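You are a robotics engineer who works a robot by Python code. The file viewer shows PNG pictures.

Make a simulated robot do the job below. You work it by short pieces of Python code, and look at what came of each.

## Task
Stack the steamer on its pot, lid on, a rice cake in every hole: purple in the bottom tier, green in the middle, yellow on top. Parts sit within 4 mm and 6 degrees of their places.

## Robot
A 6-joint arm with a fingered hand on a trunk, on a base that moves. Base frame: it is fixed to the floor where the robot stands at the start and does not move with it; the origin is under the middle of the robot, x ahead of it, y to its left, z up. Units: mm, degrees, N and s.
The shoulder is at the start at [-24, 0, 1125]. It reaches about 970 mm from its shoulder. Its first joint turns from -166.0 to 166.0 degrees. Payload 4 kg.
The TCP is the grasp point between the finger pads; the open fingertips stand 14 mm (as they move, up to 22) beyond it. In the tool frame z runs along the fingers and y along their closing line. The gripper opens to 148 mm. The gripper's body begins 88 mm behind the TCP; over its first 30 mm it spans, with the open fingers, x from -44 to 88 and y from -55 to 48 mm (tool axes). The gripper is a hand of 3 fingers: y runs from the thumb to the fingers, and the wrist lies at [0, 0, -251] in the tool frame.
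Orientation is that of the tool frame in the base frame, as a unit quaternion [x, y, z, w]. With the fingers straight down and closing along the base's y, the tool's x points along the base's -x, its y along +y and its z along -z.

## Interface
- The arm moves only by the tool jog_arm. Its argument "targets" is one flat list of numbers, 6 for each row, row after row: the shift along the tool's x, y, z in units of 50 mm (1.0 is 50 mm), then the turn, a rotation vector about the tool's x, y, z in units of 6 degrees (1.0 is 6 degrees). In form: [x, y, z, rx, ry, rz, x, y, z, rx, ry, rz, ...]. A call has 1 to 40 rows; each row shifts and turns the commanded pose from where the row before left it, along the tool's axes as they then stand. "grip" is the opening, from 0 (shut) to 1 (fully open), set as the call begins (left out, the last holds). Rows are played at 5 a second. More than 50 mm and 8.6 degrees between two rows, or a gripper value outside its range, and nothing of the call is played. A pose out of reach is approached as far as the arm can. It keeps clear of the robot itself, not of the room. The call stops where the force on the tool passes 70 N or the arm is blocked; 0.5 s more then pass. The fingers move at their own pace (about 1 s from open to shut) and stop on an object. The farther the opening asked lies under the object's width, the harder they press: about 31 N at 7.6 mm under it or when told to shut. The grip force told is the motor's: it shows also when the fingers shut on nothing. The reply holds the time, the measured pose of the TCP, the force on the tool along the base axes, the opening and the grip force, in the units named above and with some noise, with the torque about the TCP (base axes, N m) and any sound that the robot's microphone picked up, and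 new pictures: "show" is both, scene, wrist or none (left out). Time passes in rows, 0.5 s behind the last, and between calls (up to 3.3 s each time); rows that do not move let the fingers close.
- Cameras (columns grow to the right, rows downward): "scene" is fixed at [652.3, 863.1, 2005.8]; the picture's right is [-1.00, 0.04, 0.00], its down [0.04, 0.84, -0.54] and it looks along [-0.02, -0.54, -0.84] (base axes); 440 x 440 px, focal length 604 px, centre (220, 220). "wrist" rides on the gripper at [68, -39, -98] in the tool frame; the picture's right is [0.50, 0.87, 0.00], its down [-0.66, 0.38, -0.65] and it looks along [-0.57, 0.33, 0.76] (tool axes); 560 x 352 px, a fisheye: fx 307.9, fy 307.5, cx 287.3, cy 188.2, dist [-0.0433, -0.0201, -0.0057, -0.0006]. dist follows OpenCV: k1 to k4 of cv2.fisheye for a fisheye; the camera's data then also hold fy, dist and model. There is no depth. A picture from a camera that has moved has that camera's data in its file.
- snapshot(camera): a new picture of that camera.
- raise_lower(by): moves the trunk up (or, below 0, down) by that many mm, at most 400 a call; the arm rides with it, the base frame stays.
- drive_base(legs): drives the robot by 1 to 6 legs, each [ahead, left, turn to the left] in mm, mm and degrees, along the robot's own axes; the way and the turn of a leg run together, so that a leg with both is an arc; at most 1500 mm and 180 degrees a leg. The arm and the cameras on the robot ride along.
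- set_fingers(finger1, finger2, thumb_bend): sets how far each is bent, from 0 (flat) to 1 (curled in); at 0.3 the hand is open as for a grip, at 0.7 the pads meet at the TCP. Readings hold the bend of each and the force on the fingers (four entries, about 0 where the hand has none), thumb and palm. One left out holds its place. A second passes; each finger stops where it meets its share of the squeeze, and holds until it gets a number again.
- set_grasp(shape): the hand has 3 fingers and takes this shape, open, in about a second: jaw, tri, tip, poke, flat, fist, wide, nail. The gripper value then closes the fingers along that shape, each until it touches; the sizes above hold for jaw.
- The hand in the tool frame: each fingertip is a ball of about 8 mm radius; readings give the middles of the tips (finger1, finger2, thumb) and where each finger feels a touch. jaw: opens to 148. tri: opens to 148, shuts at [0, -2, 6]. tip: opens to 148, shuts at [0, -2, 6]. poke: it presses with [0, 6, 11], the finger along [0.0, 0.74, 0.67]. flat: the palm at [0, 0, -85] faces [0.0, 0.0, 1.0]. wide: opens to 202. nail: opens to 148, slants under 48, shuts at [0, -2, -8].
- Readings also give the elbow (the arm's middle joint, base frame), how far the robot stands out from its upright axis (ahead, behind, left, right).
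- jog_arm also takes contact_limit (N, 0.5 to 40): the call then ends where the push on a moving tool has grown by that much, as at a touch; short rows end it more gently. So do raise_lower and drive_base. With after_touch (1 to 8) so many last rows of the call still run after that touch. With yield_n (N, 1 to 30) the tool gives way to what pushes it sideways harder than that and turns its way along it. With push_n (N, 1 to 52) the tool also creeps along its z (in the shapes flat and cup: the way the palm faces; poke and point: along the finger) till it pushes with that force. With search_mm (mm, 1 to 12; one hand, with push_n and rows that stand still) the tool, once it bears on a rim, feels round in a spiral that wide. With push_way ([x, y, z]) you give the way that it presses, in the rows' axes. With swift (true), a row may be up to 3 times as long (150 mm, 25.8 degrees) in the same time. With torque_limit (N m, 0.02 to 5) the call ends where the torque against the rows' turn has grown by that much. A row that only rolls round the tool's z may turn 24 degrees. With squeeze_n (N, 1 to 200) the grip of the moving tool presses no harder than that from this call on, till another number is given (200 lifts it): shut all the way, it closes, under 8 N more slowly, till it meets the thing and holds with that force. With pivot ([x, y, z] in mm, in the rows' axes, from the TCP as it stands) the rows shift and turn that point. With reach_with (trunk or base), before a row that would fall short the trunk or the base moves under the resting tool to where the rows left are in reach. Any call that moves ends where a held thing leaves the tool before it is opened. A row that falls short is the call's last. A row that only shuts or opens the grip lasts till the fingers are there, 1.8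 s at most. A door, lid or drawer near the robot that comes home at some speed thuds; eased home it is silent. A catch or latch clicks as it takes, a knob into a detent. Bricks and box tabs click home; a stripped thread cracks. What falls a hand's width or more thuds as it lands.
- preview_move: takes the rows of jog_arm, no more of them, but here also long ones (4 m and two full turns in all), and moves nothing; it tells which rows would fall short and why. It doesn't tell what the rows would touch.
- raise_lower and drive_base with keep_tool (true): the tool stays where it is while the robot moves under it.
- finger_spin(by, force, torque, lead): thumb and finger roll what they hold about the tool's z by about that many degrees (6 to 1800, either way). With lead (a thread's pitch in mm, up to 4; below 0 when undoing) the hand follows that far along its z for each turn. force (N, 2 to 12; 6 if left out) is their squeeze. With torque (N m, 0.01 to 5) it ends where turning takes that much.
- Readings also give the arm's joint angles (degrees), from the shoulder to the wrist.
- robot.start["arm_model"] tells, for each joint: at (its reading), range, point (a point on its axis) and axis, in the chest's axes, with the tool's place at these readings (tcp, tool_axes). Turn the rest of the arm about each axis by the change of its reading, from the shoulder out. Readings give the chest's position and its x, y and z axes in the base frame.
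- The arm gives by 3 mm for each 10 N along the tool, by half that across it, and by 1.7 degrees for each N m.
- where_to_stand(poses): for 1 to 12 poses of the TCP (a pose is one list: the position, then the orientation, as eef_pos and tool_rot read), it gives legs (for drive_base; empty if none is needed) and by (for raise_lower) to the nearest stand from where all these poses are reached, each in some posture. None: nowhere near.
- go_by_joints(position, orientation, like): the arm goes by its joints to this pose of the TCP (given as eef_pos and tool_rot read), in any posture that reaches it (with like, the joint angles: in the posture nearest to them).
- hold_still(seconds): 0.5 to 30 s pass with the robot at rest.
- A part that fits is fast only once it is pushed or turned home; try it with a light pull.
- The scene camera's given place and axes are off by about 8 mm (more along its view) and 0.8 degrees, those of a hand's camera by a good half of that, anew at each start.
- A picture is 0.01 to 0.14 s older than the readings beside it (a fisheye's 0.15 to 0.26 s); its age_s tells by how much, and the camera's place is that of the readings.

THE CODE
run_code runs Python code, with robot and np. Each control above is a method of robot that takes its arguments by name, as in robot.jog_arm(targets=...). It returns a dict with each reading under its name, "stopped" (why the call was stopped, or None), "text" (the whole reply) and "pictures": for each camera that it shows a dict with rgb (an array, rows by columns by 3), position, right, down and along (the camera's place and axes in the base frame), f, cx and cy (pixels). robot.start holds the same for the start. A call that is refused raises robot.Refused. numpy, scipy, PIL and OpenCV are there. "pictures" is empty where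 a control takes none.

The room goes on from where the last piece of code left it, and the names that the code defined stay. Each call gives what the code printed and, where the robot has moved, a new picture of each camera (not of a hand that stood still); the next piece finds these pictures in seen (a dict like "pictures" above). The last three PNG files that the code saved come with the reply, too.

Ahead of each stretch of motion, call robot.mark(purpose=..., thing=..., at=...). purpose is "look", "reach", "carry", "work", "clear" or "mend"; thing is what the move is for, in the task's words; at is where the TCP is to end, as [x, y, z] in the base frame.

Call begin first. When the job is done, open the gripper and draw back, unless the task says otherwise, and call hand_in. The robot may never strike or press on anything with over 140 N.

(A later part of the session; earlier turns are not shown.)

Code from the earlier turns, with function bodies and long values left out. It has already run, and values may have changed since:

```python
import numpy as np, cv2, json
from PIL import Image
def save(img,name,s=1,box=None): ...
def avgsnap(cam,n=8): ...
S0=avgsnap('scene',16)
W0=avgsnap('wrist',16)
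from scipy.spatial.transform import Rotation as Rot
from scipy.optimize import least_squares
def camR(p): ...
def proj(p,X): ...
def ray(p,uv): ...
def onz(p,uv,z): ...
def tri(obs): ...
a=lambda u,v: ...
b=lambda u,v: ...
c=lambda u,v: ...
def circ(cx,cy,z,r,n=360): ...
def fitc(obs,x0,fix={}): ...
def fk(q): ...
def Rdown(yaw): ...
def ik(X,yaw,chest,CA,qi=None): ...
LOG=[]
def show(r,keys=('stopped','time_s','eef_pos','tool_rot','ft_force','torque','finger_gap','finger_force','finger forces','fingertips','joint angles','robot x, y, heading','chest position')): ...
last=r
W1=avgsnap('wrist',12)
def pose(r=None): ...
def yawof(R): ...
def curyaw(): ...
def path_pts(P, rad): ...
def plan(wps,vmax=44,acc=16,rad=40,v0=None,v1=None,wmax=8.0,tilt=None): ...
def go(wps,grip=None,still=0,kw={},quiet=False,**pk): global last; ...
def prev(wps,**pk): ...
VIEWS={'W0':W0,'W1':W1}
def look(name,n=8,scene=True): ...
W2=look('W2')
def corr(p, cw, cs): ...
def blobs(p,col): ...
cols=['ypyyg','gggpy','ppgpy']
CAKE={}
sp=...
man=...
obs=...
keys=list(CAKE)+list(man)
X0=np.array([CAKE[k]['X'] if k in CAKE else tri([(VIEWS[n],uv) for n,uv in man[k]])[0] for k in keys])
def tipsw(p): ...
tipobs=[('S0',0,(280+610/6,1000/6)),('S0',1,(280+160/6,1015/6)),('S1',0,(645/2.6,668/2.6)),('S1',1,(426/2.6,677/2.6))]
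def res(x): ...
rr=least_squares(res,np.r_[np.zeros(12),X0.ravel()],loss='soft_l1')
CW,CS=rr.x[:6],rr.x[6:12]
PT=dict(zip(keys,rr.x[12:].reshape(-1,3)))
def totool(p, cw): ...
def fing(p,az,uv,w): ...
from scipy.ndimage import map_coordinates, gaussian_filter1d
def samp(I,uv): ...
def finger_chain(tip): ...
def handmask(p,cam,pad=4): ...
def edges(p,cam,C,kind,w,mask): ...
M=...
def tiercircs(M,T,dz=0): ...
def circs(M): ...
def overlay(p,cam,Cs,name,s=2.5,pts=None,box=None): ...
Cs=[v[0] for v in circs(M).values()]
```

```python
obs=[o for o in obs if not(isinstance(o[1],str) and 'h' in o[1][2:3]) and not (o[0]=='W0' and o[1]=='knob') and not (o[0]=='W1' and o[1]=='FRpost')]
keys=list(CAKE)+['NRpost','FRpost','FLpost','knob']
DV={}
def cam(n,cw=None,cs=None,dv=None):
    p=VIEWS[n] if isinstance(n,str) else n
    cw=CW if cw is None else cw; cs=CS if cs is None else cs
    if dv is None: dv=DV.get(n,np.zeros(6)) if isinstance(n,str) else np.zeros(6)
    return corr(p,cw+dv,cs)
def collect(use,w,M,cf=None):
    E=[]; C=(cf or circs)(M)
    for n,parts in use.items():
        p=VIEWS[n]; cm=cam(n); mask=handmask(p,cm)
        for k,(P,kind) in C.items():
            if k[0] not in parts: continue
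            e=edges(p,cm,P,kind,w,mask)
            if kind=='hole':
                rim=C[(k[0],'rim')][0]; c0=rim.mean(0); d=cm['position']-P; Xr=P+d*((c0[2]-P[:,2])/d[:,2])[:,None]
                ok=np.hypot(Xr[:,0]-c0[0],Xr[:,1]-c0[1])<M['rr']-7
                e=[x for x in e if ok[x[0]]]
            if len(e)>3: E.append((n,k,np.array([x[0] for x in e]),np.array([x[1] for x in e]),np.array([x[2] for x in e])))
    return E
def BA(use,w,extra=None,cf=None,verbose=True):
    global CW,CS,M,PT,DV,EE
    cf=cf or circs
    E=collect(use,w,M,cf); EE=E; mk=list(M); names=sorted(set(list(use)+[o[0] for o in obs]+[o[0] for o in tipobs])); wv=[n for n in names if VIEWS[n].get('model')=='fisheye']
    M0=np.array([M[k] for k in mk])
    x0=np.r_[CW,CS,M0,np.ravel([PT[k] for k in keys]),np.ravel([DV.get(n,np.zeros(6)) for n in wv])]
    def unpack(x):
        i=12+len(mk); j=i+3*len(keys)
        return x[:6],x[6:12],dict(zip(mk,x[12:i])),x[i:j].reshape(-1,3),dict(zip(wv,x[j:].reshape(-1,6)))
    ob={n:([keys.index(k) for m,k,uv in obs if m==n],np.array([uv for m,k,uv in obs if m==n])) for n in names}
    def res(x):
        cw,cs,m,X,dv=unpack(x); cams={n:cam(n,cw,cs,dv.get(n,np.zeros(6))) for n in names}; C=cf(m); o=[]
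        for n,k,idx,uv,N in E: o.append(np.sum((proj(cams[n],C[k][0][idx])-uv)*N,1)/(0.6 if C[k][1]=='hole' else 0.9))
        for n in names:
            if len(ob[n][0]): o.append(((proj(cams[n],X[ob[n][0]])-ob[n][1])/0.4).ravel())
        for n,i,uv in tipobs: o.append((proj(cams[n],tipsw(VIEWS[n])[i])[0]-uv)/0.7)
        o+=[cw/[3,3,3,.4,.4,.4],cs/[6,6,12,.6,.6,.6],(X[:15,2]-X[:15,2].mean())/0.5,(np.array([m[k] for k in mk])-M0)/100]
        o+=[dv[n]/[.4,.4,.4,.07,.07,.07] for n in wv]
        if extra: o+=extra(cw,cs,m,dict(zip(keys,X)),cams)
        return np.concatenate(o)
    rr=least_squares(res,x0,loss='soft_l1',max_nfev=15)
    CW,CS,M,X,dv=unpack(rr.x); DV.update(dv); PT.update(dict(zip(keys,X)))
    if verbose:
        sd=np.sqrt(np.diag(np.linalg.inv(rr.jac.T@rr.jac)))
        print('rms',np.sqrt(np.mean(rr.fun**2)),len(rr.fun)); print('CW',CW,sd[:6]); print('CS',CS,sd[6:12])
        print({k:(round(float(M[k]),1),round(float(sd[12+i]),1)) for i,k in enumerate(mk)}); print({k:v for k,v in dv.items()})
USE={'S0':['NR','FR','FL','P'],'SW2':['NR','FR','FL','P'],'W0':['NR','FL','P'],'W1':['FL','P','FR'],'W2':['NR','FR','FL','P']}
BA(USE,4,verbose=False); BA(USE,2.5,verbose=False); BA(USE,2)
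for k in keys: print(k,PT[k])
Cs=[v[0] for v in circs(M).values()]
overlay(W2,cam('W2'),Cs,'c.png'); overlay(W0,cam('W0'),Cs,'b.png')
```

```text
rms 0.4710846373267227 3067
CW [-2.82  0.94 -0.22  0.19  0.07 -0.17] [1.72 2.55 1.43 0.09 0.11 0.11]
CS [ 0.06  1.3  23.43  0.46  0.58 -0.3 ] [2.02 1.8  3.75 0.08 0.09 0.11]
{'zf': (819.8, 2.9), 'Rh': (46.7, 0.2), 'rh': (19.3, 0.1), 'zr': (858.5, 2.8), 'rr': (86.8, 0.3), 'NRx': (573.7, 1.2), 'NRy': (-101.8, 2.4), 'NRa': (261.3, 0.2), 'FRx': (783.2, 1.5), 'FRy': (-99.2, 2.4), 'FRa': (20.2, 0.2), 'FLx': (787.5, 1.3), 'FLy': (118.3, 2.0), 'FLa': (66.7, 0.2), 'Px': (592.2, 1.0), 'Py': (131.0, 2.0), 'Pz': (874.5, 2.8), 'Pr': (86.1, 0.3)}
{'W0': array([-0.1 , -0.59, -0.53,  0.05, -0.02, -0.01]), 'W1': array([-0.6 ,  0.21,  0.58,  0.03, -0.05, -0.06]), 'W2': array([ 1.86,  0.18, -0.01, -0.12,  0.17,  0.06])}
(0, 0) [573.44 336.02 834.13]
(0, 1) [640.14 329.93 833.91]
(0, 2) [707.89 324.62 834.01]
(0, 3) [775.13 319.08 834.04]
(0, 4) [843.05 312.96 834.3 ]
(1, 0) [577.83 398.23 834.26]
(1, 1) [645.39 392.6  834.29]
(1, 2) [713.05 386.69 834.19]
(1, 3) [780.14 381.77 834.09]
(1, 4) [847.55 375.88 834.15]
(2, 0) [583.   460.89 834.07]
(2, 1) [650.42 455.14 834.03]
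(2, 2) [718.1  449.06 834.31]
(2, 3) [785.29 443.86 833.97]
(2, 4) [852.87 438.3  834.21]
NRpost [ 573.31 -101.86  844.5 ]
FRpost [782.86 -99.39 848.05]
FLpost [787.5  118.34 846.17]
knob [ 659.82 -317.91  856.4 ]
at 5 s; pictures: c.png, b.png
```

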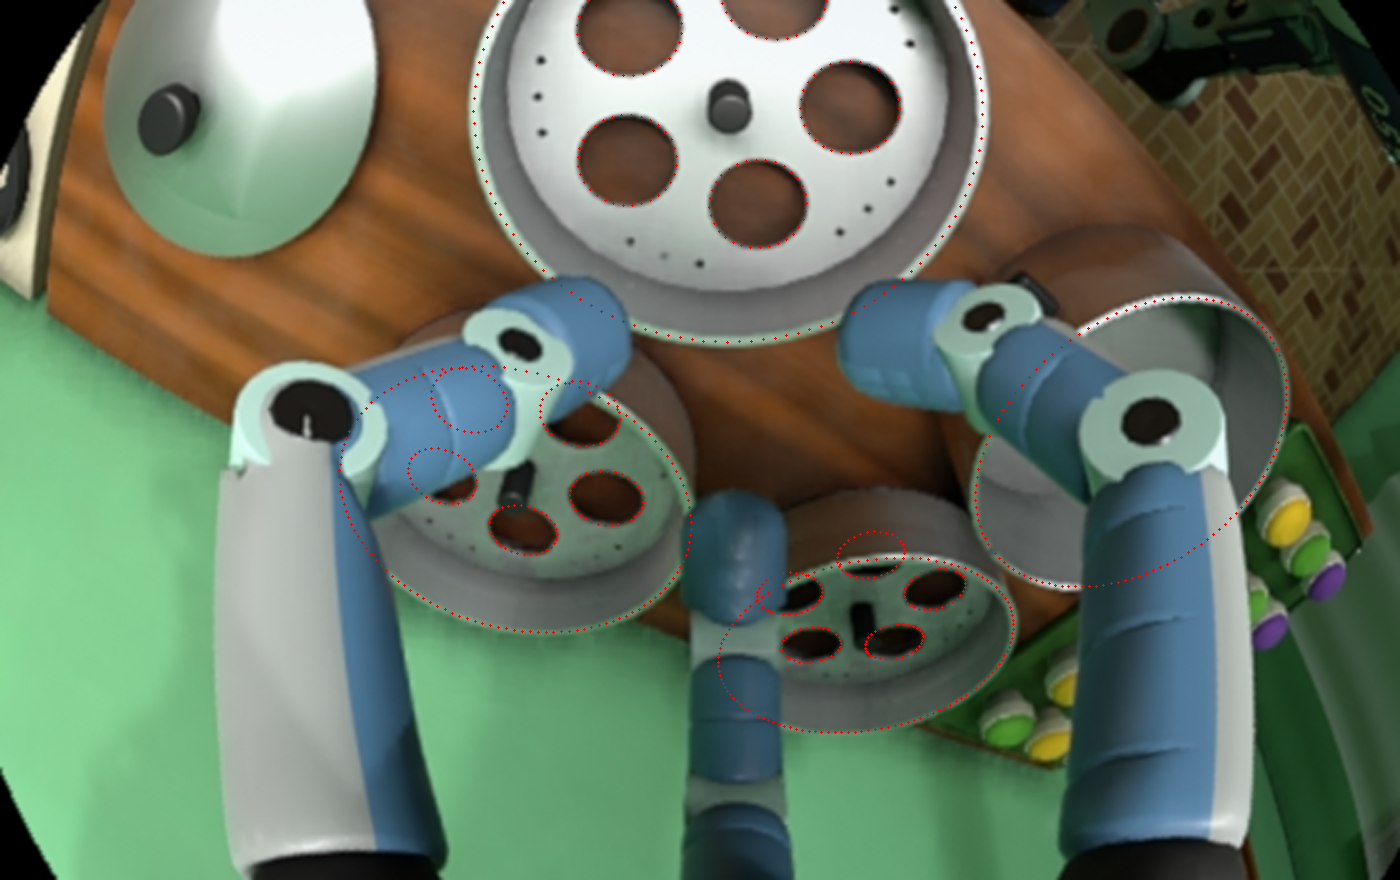

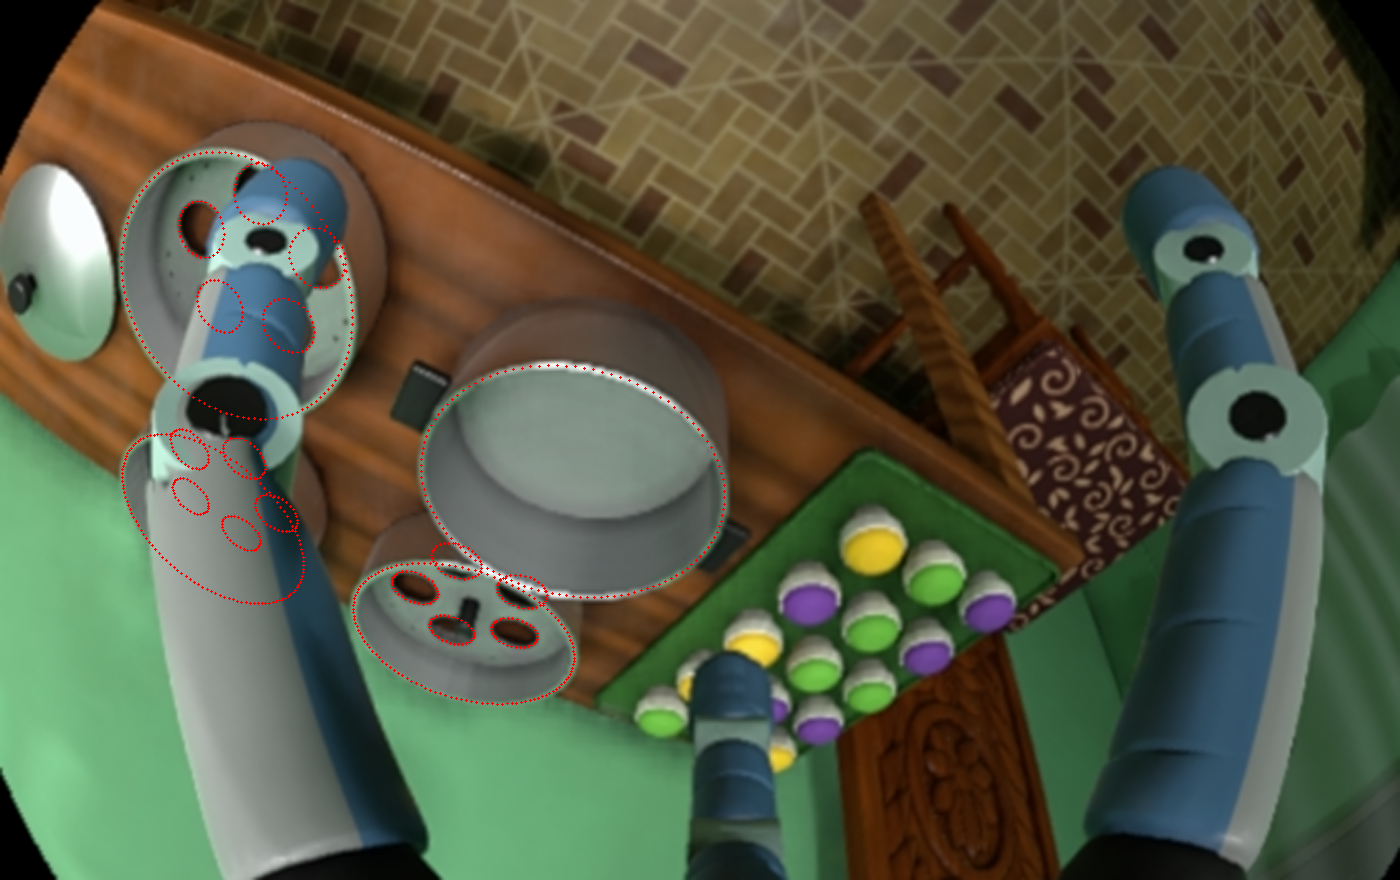

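```python
def sphere_outline(cm,X,rad,n=60):
    d=X-cm['position']; L=np.linalg.norm(d); d=d/L; e1=np.cross(d,[1,0,0]); e1/=np.linalg.norm(e1); e2=np.cross(d,e1)
    t=np.linspace(0,2*np.pi,n,endpoint=False); return X-d*rad*rad/L+rad*np.sqrt(1-(rad/L)**2)*(np.outer(np.cos(t),e1)+np.outer(np.sin(t),e2))
for n,f,box in [('W2','a.png',(170,90,430,300)),('W1','b.png',(60,40,520,320))]:
    p=VIEWS[n]; cm=cam(n,dv=np.zeros(6)); overlay(p,cm,[sphere_outline(cm,X,8) for X in tipsw(p)],f,5 if n=='W2' else 3,box=box)
```

```text
at 5 s; pictures: a.png, b.png
```

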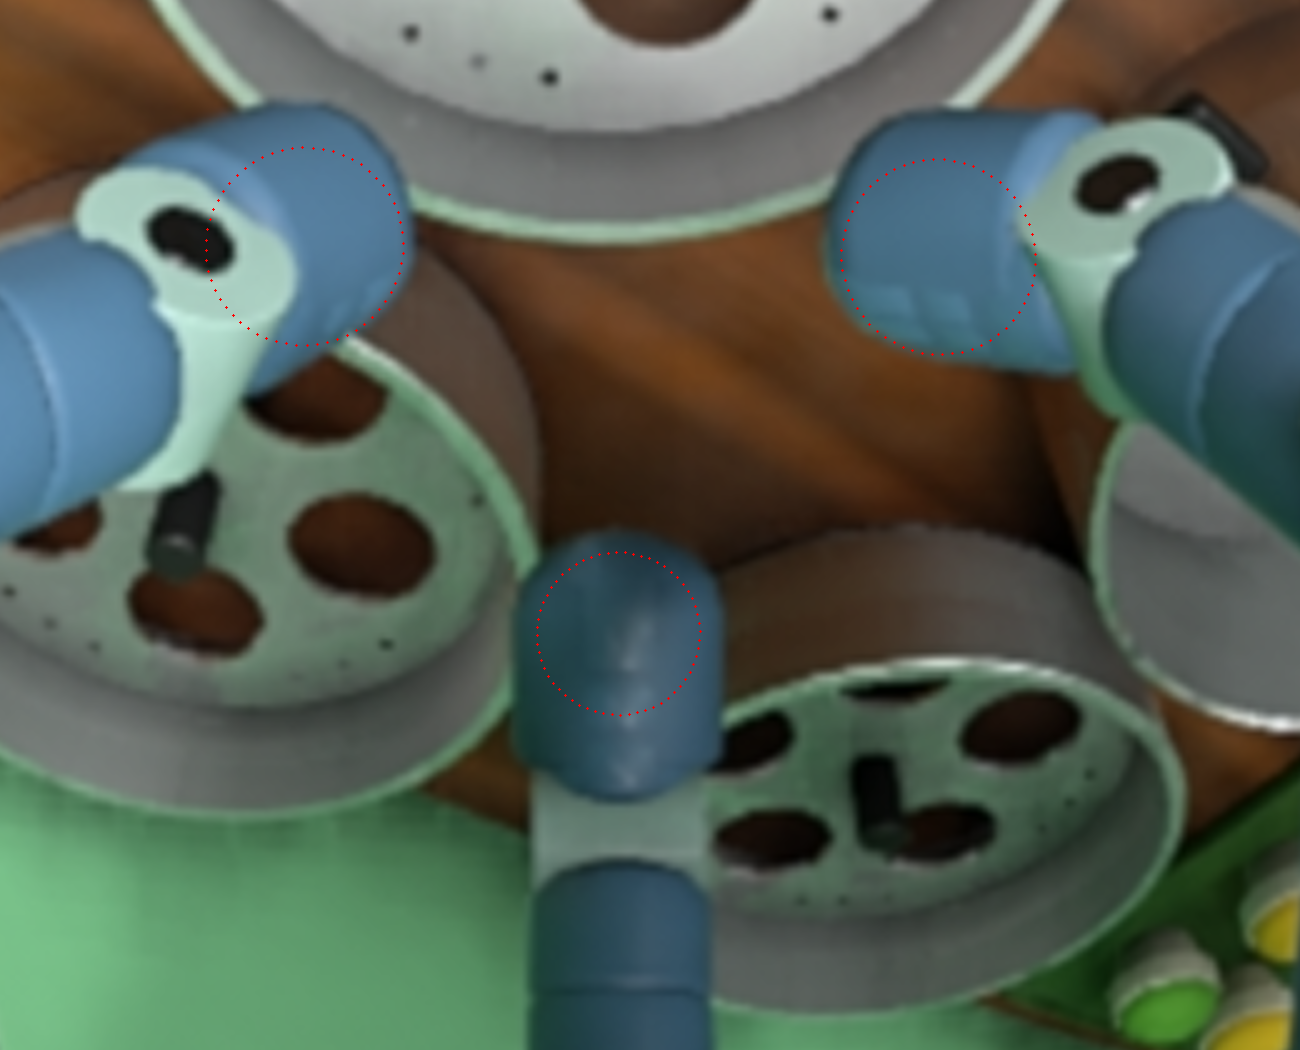

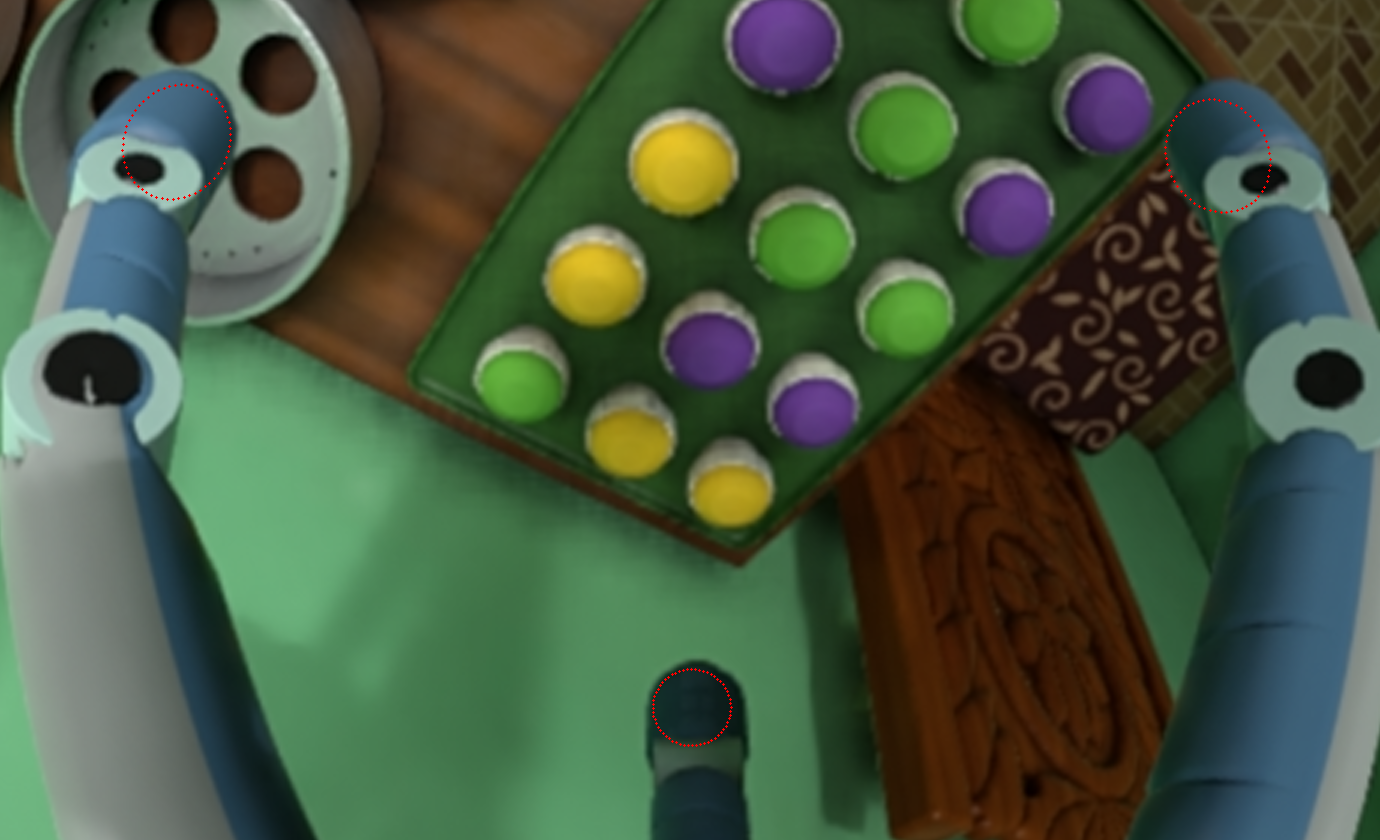

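```python
# nominal hand camera in the tool frame (mean of readings)
Q_=[totool(VIEWS[n],np.zeros(6)) for n in ['W0','W1','W2']]
NOM=dict(Q_[0]); 
for k in ['position','right','down','along']: NOM[k]=np.mean([q[k] for q in Q_],0)
NOM['position']=np.array([68.1,-39.4,-97.9])
tipw=[('W2',2,(170+305/5,90+226/5)),('W2',0,(170+937/5,90+236/5)),('W2',1,(170+619/5,90+617/5)),('W1',2,(60+178/3,40+131/3)),('W1',0,(60+1220/3,40+142/3)),('W1',1,(60+696/3,40+701/3))]
def extra(cw,cs,m,X,cams):
    q=corr(NOM,cw,cs); return [(proj(q,VIEWS[n]['state']['fingertips'][i])[0]-uv)/0.8 for n,i,uv in tipw]
BA(USE,2,extra); print(extra(CW,CS,0,0,0))
for k in keys: print(k,PT[k])
```

```text
rms 0.4735565506055071 3082
CW [-3.38  2.01 -0.54  0.19  0.06 -0.11] [0.28 0.25 0.4  0.08 0.09 0.09]
CS [-0.81  0.92 23.36  0.46  0.59 -0.26] [1.97 1.77 3.22 0.08 0.08 0.09]
{'zf': (820.8, 1.1), 'Rh': (46.7, 0.1), 'rh': (19.3, 0.1), 'zr': (859.4, 1.0), 'rr': (86.7, 0.3), 'NRx': (574.2, 0.7), 'NRy': (-101.7, 1.0), 'NRa': (261.2, 0.1), 'FRx': (783.5, 1.2), 'FRy': (-99.3, 1.0), 'FRa': (20.2, 0.2), 'FLx': (788.0, 1.1), 'FLy': (118.1, 0.7), 'FLa': (66.6, 0.2), 'Px': (592.9, 0.6), 'Py': (131.0, 0.5), 'Pz': (875.5, 0.9), 'Pr': (86.0, 0.2)}
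{'W0': array([ 0.02, -0.54, -0.47,  0.05, -0.  , -0.02]), 'W1': array([-0.57,  0.21,  0.57,  0.03, -0.05, -0.07]), 'W2': array([ 2.27,  0.09, -0.03, -0.1 ,  0.17,  0.04])}
[array([-0.42, -0.3 ]), array([ 0.05, -0.2 ]), array([-0.36, -0.12]), array([ 0.35, -0.03]), array([0.45, 1.15]), array([-0.54,  0.08])]
(0, 0) [574.26 335.94 835.21]
(0, 1) [640.9  329.78 835.  ]
(0, 2) [708.61 324.42 835.1 ]
(0, 3) [775.81 318.83 835.12]
(0, 4) [843.69 312.65 835.39]
(1, 0) [578.68 398.12 835.35]
(1, 1) [646.21 392.44 835.37]
(1, 2) [713.83 386.47 835.27]
(1, 3) [780.87 381.49 835.17]
(1, 4) [848.23 375.54 835.23]
(2, 0) [583.9  460.76 835.16]
(2, 1) [651.29 454.95 835.13]
(2, 2) [718.93 448.81 835.4 ]
(2, 3) [786.07 443.55 835.06]
(2, 4) [853.61 437.93 835.3 ]
NRpost [ 573.77 -101.77  845.46]
FRpost [783.2  -99.48 849.02]
FLpost [788.02 118.13 847.14]
knob [ 660.05 -317.78  857.38]
at 5 s; pictures: none, as the robot has not moved
```

```python
def cakecircs(x,y,prof,n=60): return [circ(x,y,z,r,n) for z,r in prof]
prof=[(802,13),(821,21.5),(831,21.5),(839,10)]
Cs=sum([cakecircs(*PT[k][:2],prof,40) for k in [(0,0),(0,1),(2,1),(1,2)]],[])
overlay(W0,cam('W0'),Cs,'a.png',12,box=(300,190,410,285))
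Cs=sum([cakecircs(*PT[k][:2],prof,40) for k in [(0,4),(0,2),(2,4),(1,3)]],[])
overlay(W1,cam('W1'),Cs,'b.png',9,box=(205,70,355,225))
print(tri([(cam('S0'),b(1060,680)),(cam('W0'),c(1082,553))]),tri([(cam('W2'),c(48,313)),(cam('S0'),a(218,42))]))
print(onz(cam('W1'),[c(768,571),c(375,377)],800),onz(cam('S0'),[b(10,620),b(120,0),a(218,42)],800))
```

```text
(array([522.68, 526.71, 794.64]), [np.float64(0.5951288005860369), np.float64(0.5951288005860842)]) (array([ 851.19, -449.45,  800.95]), [np.float64(0.556035779483896), np.float64(0.5560357794837915)])
[[929.65 494.97 800.  ]
 [905.21 182.64 800.  ]] [[ 931.62  487.49  800.  ]
 [ 910.1   215.9   800.  ]
 [ 851.46 -451.32  800.  ]]
at 5 s; pictures: a.png, b.png
```

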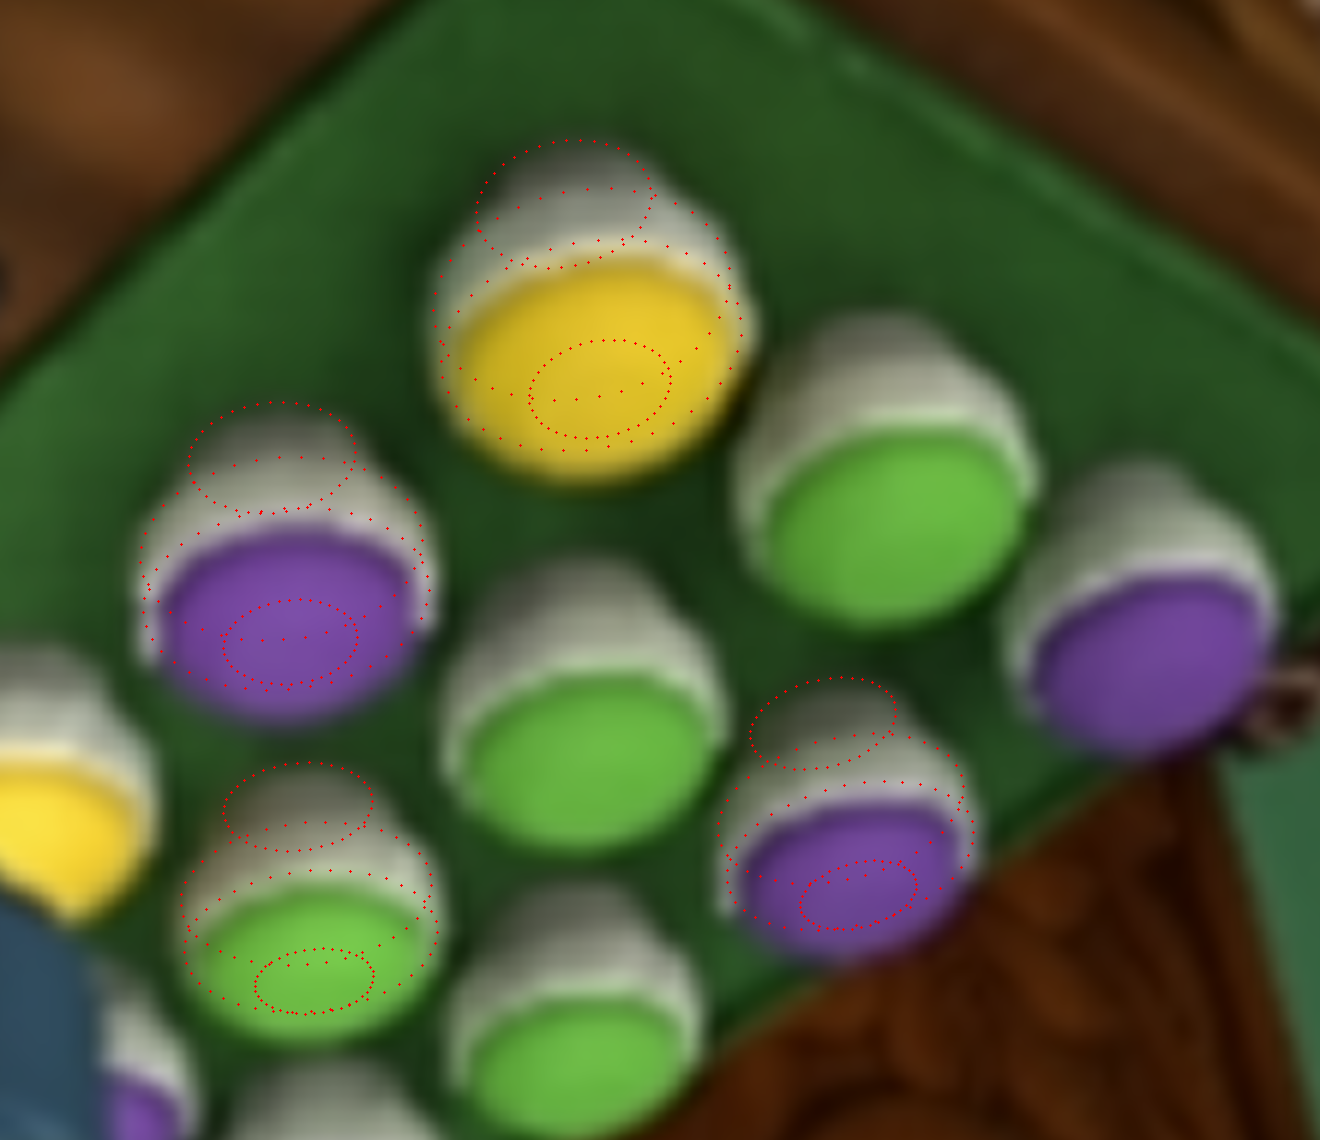

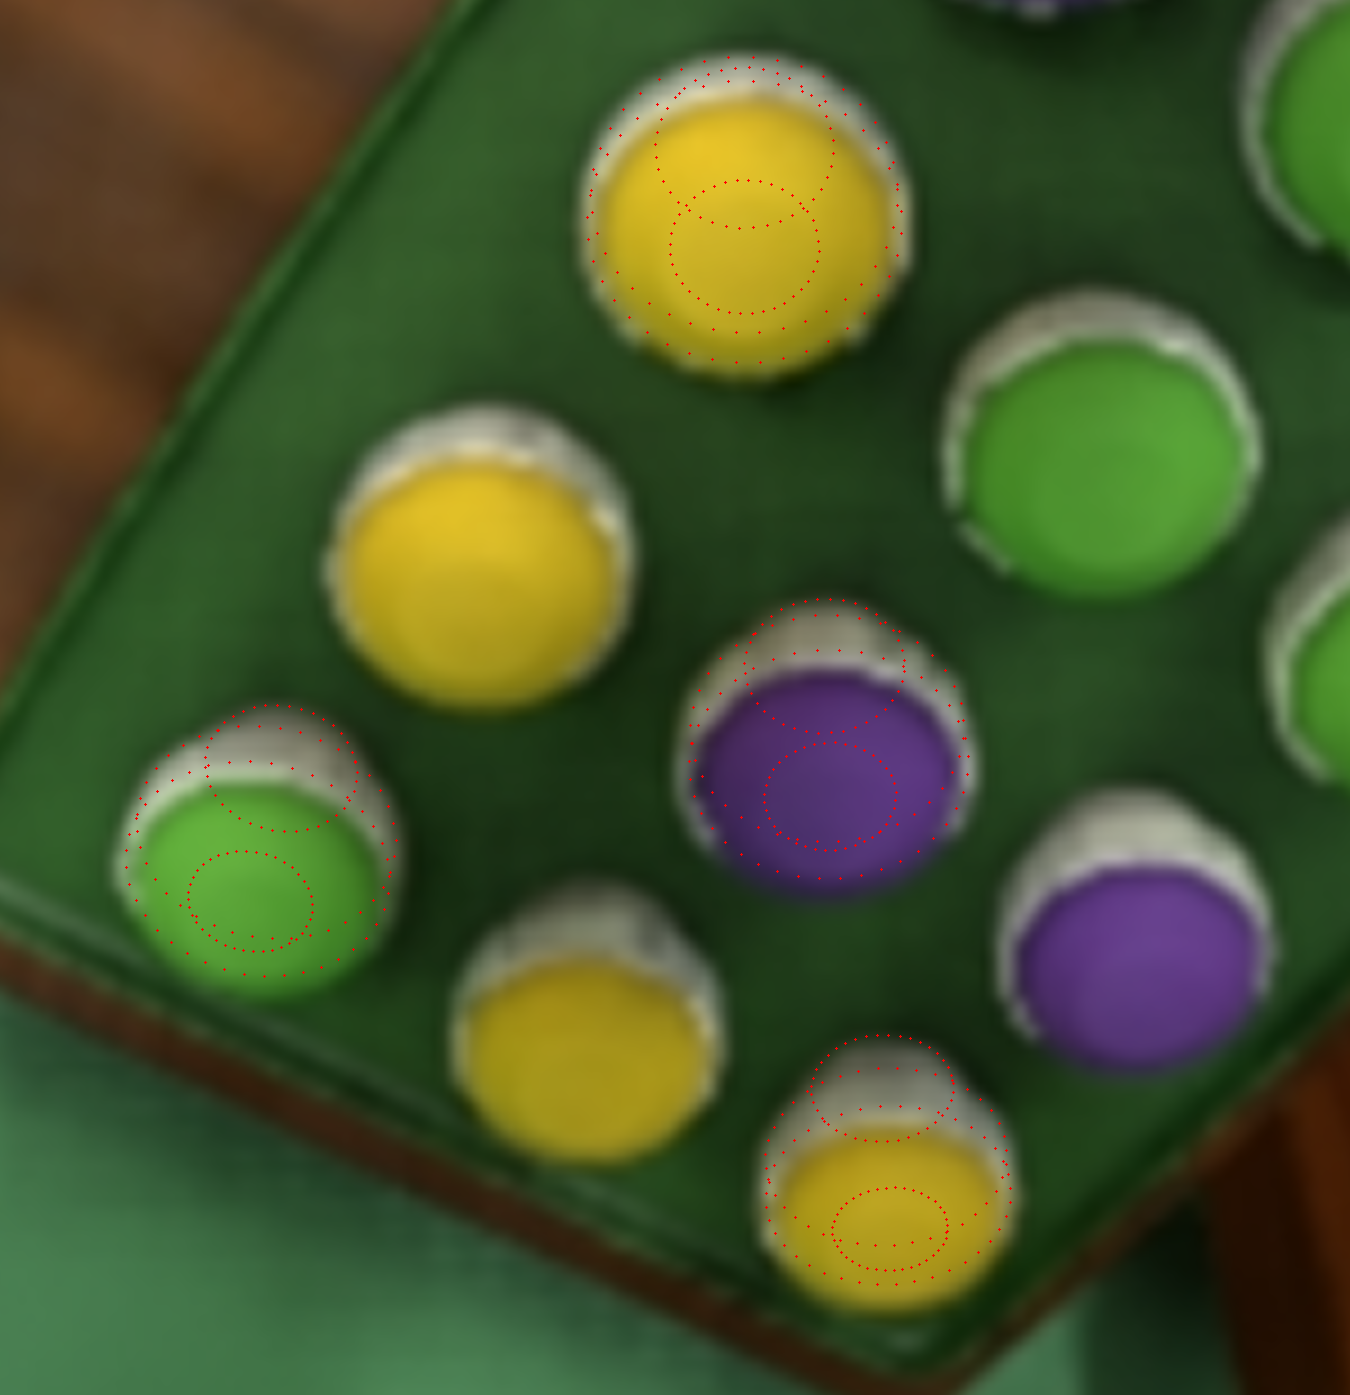

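```python
wp=[[574.2,-101.7,900,0],[574.2,-101.7,841,0]]
prev(wp)
robot.mark(purpose='reach',thing='bottom tier of the steamer',at=wp[-1][:3])
go(wp,grip=0.24,v1=5,acc=12); print(last['fingertips'],last['joint angles'],last['chest position'])
W3=look('W3'); print(W3['position']-np.array(last['eef_pos']))
Cs=[v[0] for v in circs(M).values()]+[circ(M['NRx'],M['NRy'],847,7,30)]
overlay(W3,cam('W3'),Cs,'c.png')
```

```text
7 every row is in reach
fingertips at the last pose, as now bent (base frame): [[547.0, -89.0, 834.0], [599.0, -89.0, 834.0], [573.0, -134.0, 834.0]]
stopped: None | time_s: 7.0 | eef_pos: [574.7, -104.7, 841.4] | tool_rot: [0.001, 1.0, 0.0, 0.0] | ft_force: [-0.2, 0.0, 0.4] | torque: [-0.03, -0.03, 0.03] | finger_gap: 34.5 | finger_force: 0.1 | finger forces: [0.0, 0.1, 0.0, 0.1, 0.1, 0.1]
[[22.1, 13.5, 6.0], [-22.0, 13.1, 5.5], [0.3, -26.0, 6.0]] [41.8, 33.1, 0.0, 117.4, 12.4, 24.3, -142.9] [218.8, 188.4, 1129.4]
[-69.6 -39.6  97.8]
at 7 s; pictures: scene, wrist, c.png
```

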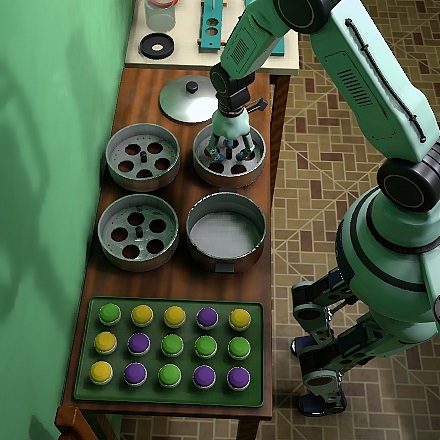

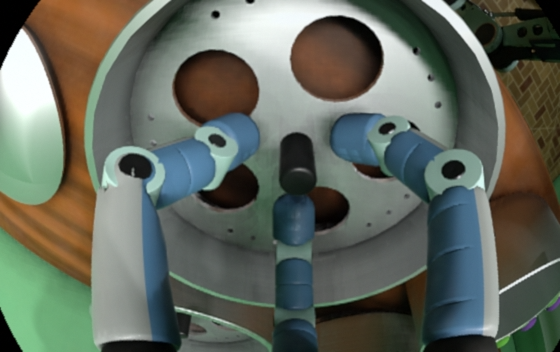

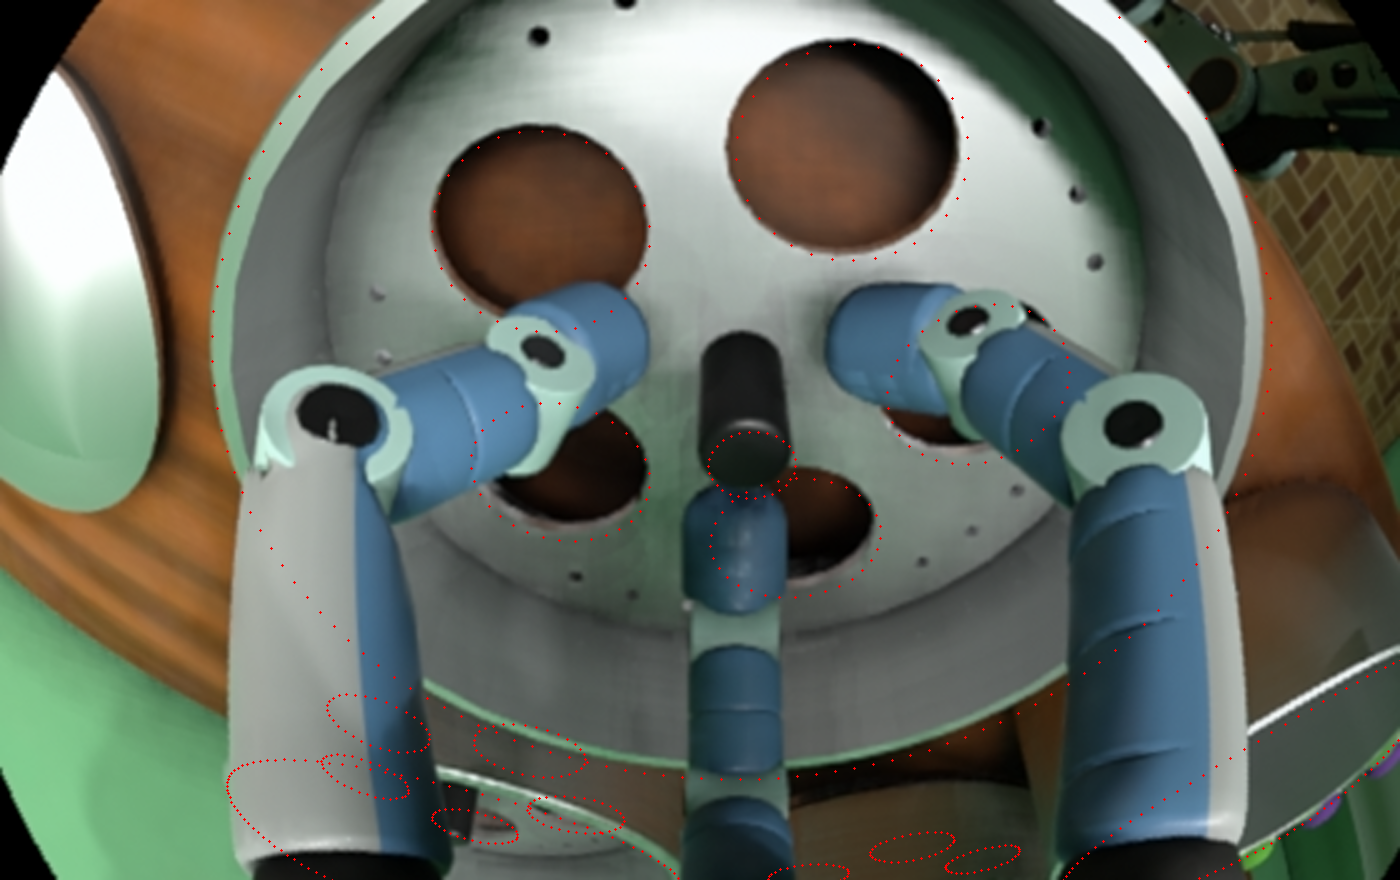

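```python
USE['W3']=['NR']
BA(USE,6,extra,verbose=False);BA(USE,3,extra,verbose=False);BA(USE,2,extra)
def tcp_from_cam(n):
    # TCP pose as the calibrated view implies it
    cm=cam(n); q=corr(NOM,CW,CS); R=camR(cm)@camR(q).T; return cm['position']-R@q['position'],Rot.from_matrix(R)
for n in ['W0','W1','W2','W3']:
    t,R=tcp_from_cam(n); print(n,t,VIEWS[n]['state']['eef_pos'],np.degrees((R*Rdown(0).inv()).as_rotvec()))
Cs=[v[0] for v in circs(M).values()]+[circ(M['NRx'],M['NRy'],847,7,30),circ(M['NRx'],M['NRy'],M['zf'],7,30),circ(M['NRx'],M['NRy'],M['zf'],84,90)]
overlay(W3,cam('W3'),Cs,'c.png')
save(VIEWS['SW3']['rgb'],'a.png',10,(180,100,280,200))
```

```text
rms 0.50166458892019 3208
CW [-3.39  1.84 -0.64  0.11  0.06 -0.13] [0.28 0.24 0.41 0.07 0.09 0.09]
CS [-1.46  0.93 18.74  0.43  0.59 -0.27] [2.07 1.73 2.41 0.08 0.08 0.09]
{'zf': (819.0, 0.7), 'Rh': (46.7, 0.1), 'rh': (19.5, 0.0), 'zr': (857.8, 0.7), 'rr': (87.1, 0.2), 'NRx': (574.7, 0.5), 'NRy': (-102.7, 0.4), 'NRa': (261.2, 0.1), 'FRx': (785.0, 0.7), 'FRy': (-100.2, 0.6), 'FRa': (20.2, 0.2), 'FLx': (789.6, 0.7), 'FLy': (118.0, 0.6), 'FLa': (66.6, 0.2), 'Px': (593.5, 0.5), 'Py': (130.9, 0.4), 'Pz': (873.9, 0.7), 'Pr': (86.4, 0.2)}
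{'W0': array([-0.  , -1.16, -0.56,  0.11, -0.01, -0.01]), 'W1': array([-0.45,  0.26,  1.15,  0.03, -0.05, -0.07]), 'W2': array([ 1.23, -0.22,  0.3 , -0.02,  0.15,  0.04]), 'W3': array([-0.09,  0.46, -0.95, -0.27, -0.  , -0.  ])}
W0 [ 371.18  101.95 1083.77] [371.6, 103.0, 1084.6] [-0.18  0.07 -0.11]
W1 [ 644.04  290.49 1083.33] [643.6, 291.1, 1083.8] [-0.01 -0.04 -0.06]
W2 [ 585.79  -97.65 1010.55] [586.9, -98.0, 1011.0] [ 0.28 -0.02 -0.09]
W3 [ 573.58 -104.8   842.83] [574.7, -104.7, 841.4] [ 0.21 -0.32 -0.03]
at 7 s; pictures: c.png, a.png
```

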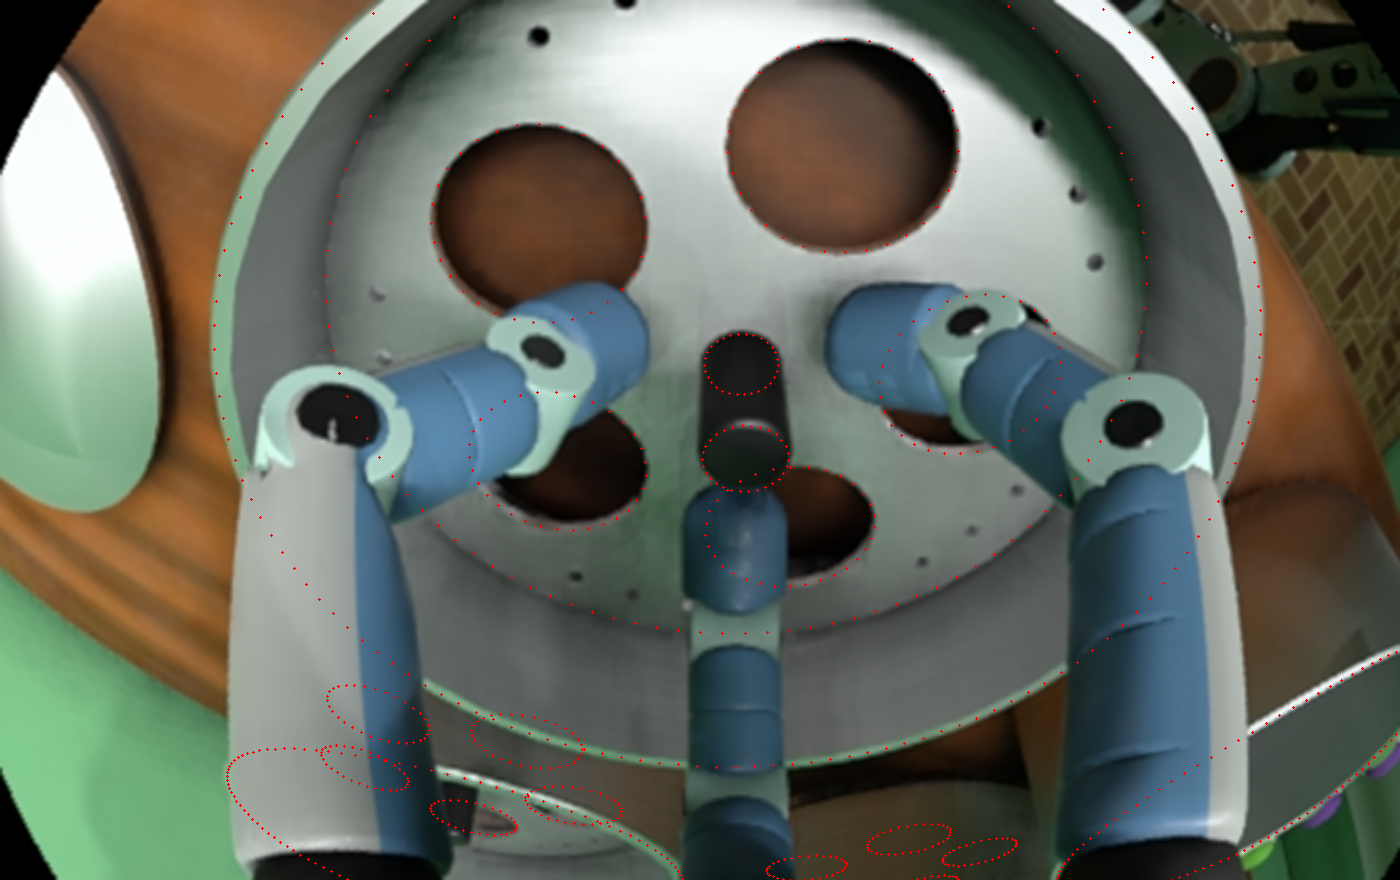

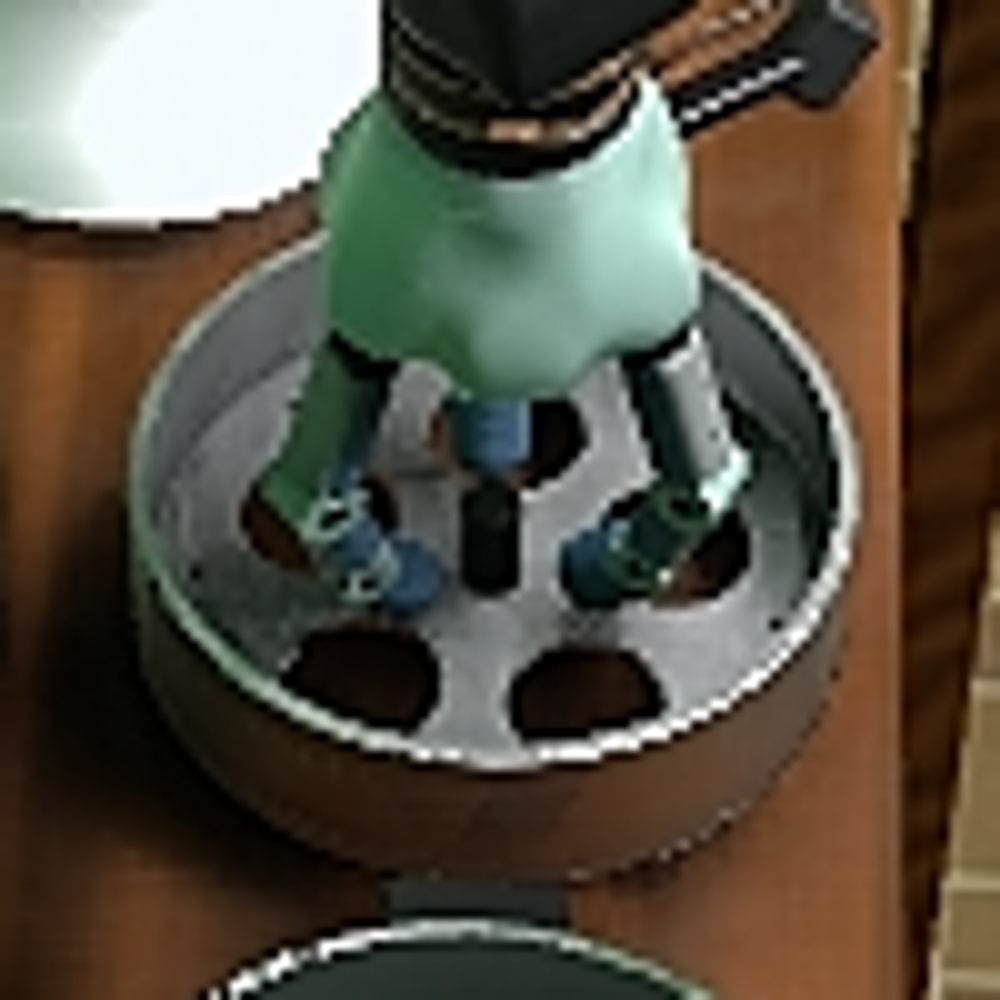

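```python
def rel(steps,grip=None,quiet=False,**kw):
    global last
    R=Rdown(curyaw()); rows=[list(R.inv().apply(np.array(d,float))/50)+[0,0,0] for d in steps]
    args=dict(targets=[float(x) for x in np.ravel(rows)],**kw)
    if grip is not None: args['grip']=float(grip)
    last=robot.jog_arm(**args); LOG.append(last)
    if not quiet: show(last,('stopped','time_s','eef_pos','tool_rot','ft_force','torque','finger_gap','finger_force','finger forces','fingertips'))
    return last
robot.mark(purpose='reach',thing='bottom tier of the steamer',at=[574.7,-102.7,840])
rel([[1.1,2.0,-2],[0,0,0],[0,0,0],[0,0,0]],grip=0,squeeze_n=25); print(last['text'])
W4=look('W4'); overlay(W4,cam('W4'),Cs,'c.png')
```

```text
stopped: None | time_s: 8.3 | eef_pos: [574.2, -101.7, 839.4] | tool_rot: [0.001, 1.0, 0.0, 0.0] | ft_force: [0.6, 0.6, -0.6] | torque: [-0.01, 0.0, 0.01] | finger_gap: 10.6 | finger_force: 17.2 | finger forces: [4.4, 4.5, 0.0, 0.0, 4.5, 0.1] | fingertips: [[11.1, 6.2, 6.5], [-13.5, 7.4, 6.0], [0.0, -14.0, 5.5]]
time_s: 8.3
eef_pos: [574.2, -101.7, 839.4]
tool_rot: [0.001, 1.0, 0.0, 0.0]
ft_force: [0.6, 0.6, -0.6]
mean force: [0.1, 0.17, -0.12]
torque: [-0.01, 0.0, 0.01]
finger_gap: 10.6
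finger_force: 17.2
shape: jaw
bend: [0.67, 0.66, 0.67]
finger forces: [4.4, 4.5, 0.0, 0.0, 4.5, 0.1]
fingertips: [[11.1, 6.2, 6.5], [-13.5, 7.4, 6.0], [0.0, -14.0, 5.5]]
touch: [[5.9, 3.6, 5.4], [-8.2, 4.2, 7.6], [0.5, -7.3, 6.2]]
joint angles: [41.5, 33.4, 0.0, 117.7, 12.6, 23.7, -142.9]
elbow: [462.5, 31.4, 1392.8]
joints allow a turn about the tool's z of: [310.0, -30.0]
trunk travel left (down, up): [-275.0, 42.0]
robot x, y, heading: [271.5, 188.8, 0.1]
stands out: [360.0, 278.0, 354.0, 350.0]
chest position: [218.7, 188.5, 1129.4]
chest axes: [[0.9912, 0.0, -0.1322], [0.0, 1.0, 0.0], [0.1322, 0.0, 0.9912]]
at 8 s; pictures: scene, wrist, c.png
```

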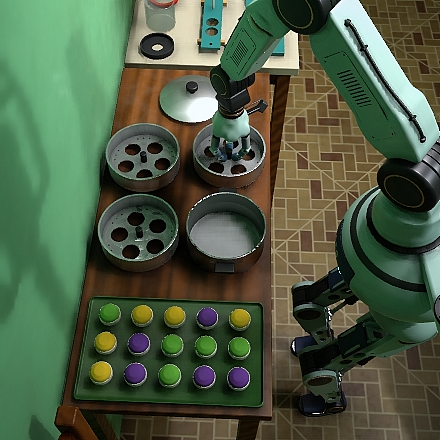

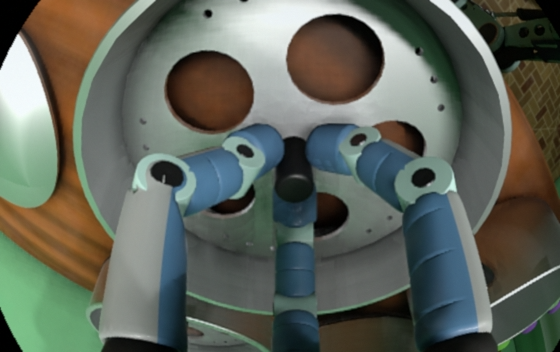

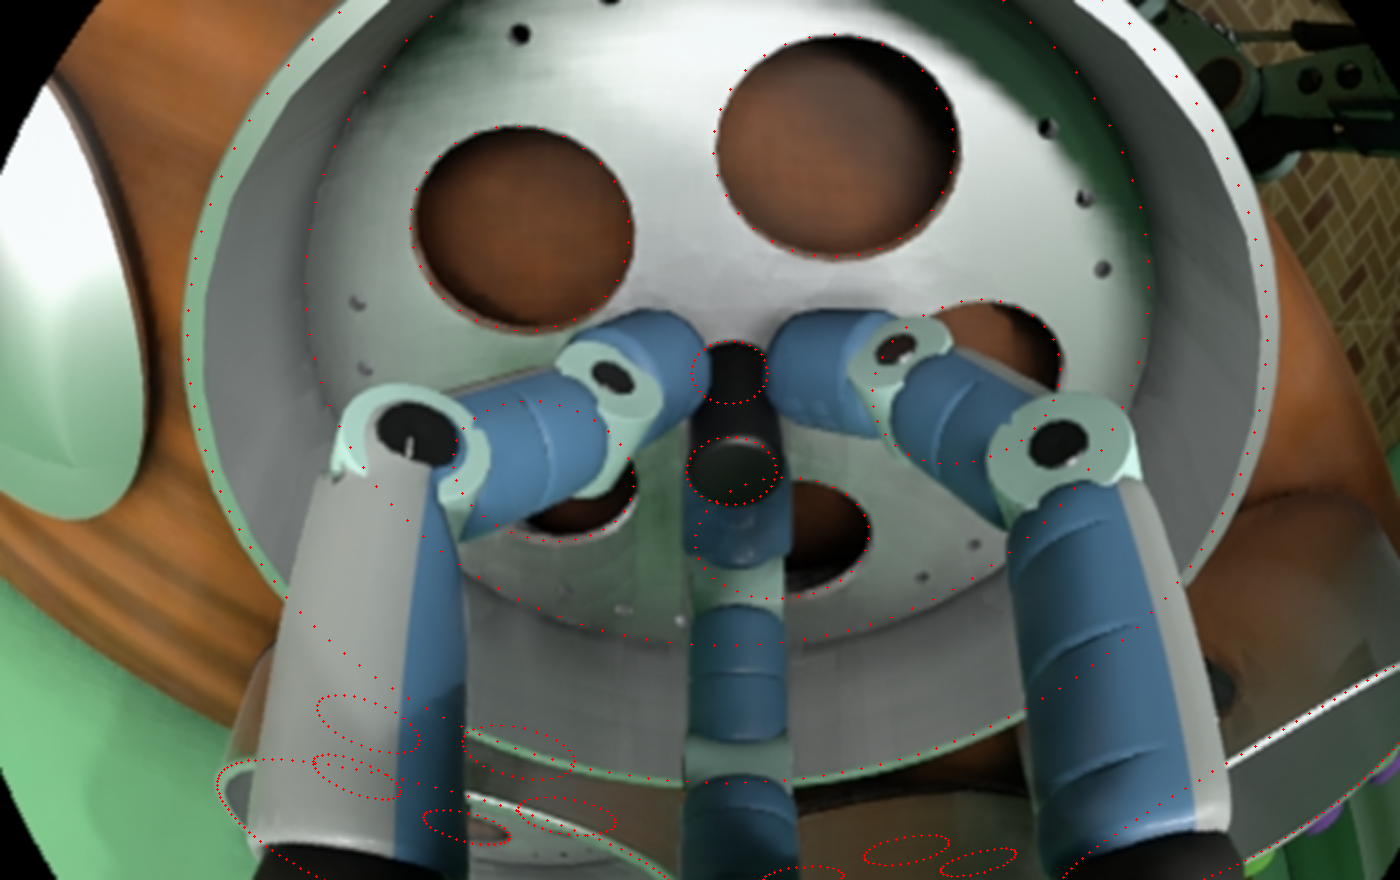

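```python
wp=[[574.2,-101.7,957,0],[593.5,130.9,957,0],[593.5,130.9,928,0]]
prev(wp,rad=[35,(40,22)],vmax=36,acc=10)
robot.mark(purpose='carry',thing='bottom tier of the steamer',at=wp[-1][:3])
go(wp,rad=[35,(40,22)],vmax=36,acc=10,v0=6,v1=4); print(last['fingertips'],last['joint angles'])
W5=look('W5'); save(W5['rgb'],'c.png',2.5); save(VIEWS['SW5']['rgb'],'a.png',8,(170,160,290,290))
```

```text
14 every row is in reach
fingertips at the last pose, as now bent (base frame): [[581.0, 137.0, 921.0], [605.0, 138.0, 921.0], [592.0, 117.0, 921.0]]
stopped: None | time_s: 11.4 | eef_pos: [592.0, 130.9, 926.9] | tool_rot: [-0.003, 1.0, -0.001, -0.004] | ft_force: [-0.4, -0.1, -2.3] | torque: [0.0, 0.04, 0.0] | finger_gap: 10.8 | finger_force: 24.7 | finger forces: [21.2, 23.3, 0.0, 0.0, 24.0, 0.1]
[[10.1, 5.7, 5.2], [-11.1, 7.1, 6.3], [0.1, -12.7, 4.3]] [9.7, 11.5, 0.0, 133.5, 2.3, 27.9, -102.0]
at 11 s; pictures: scene, wrist, c.png, a.png
```

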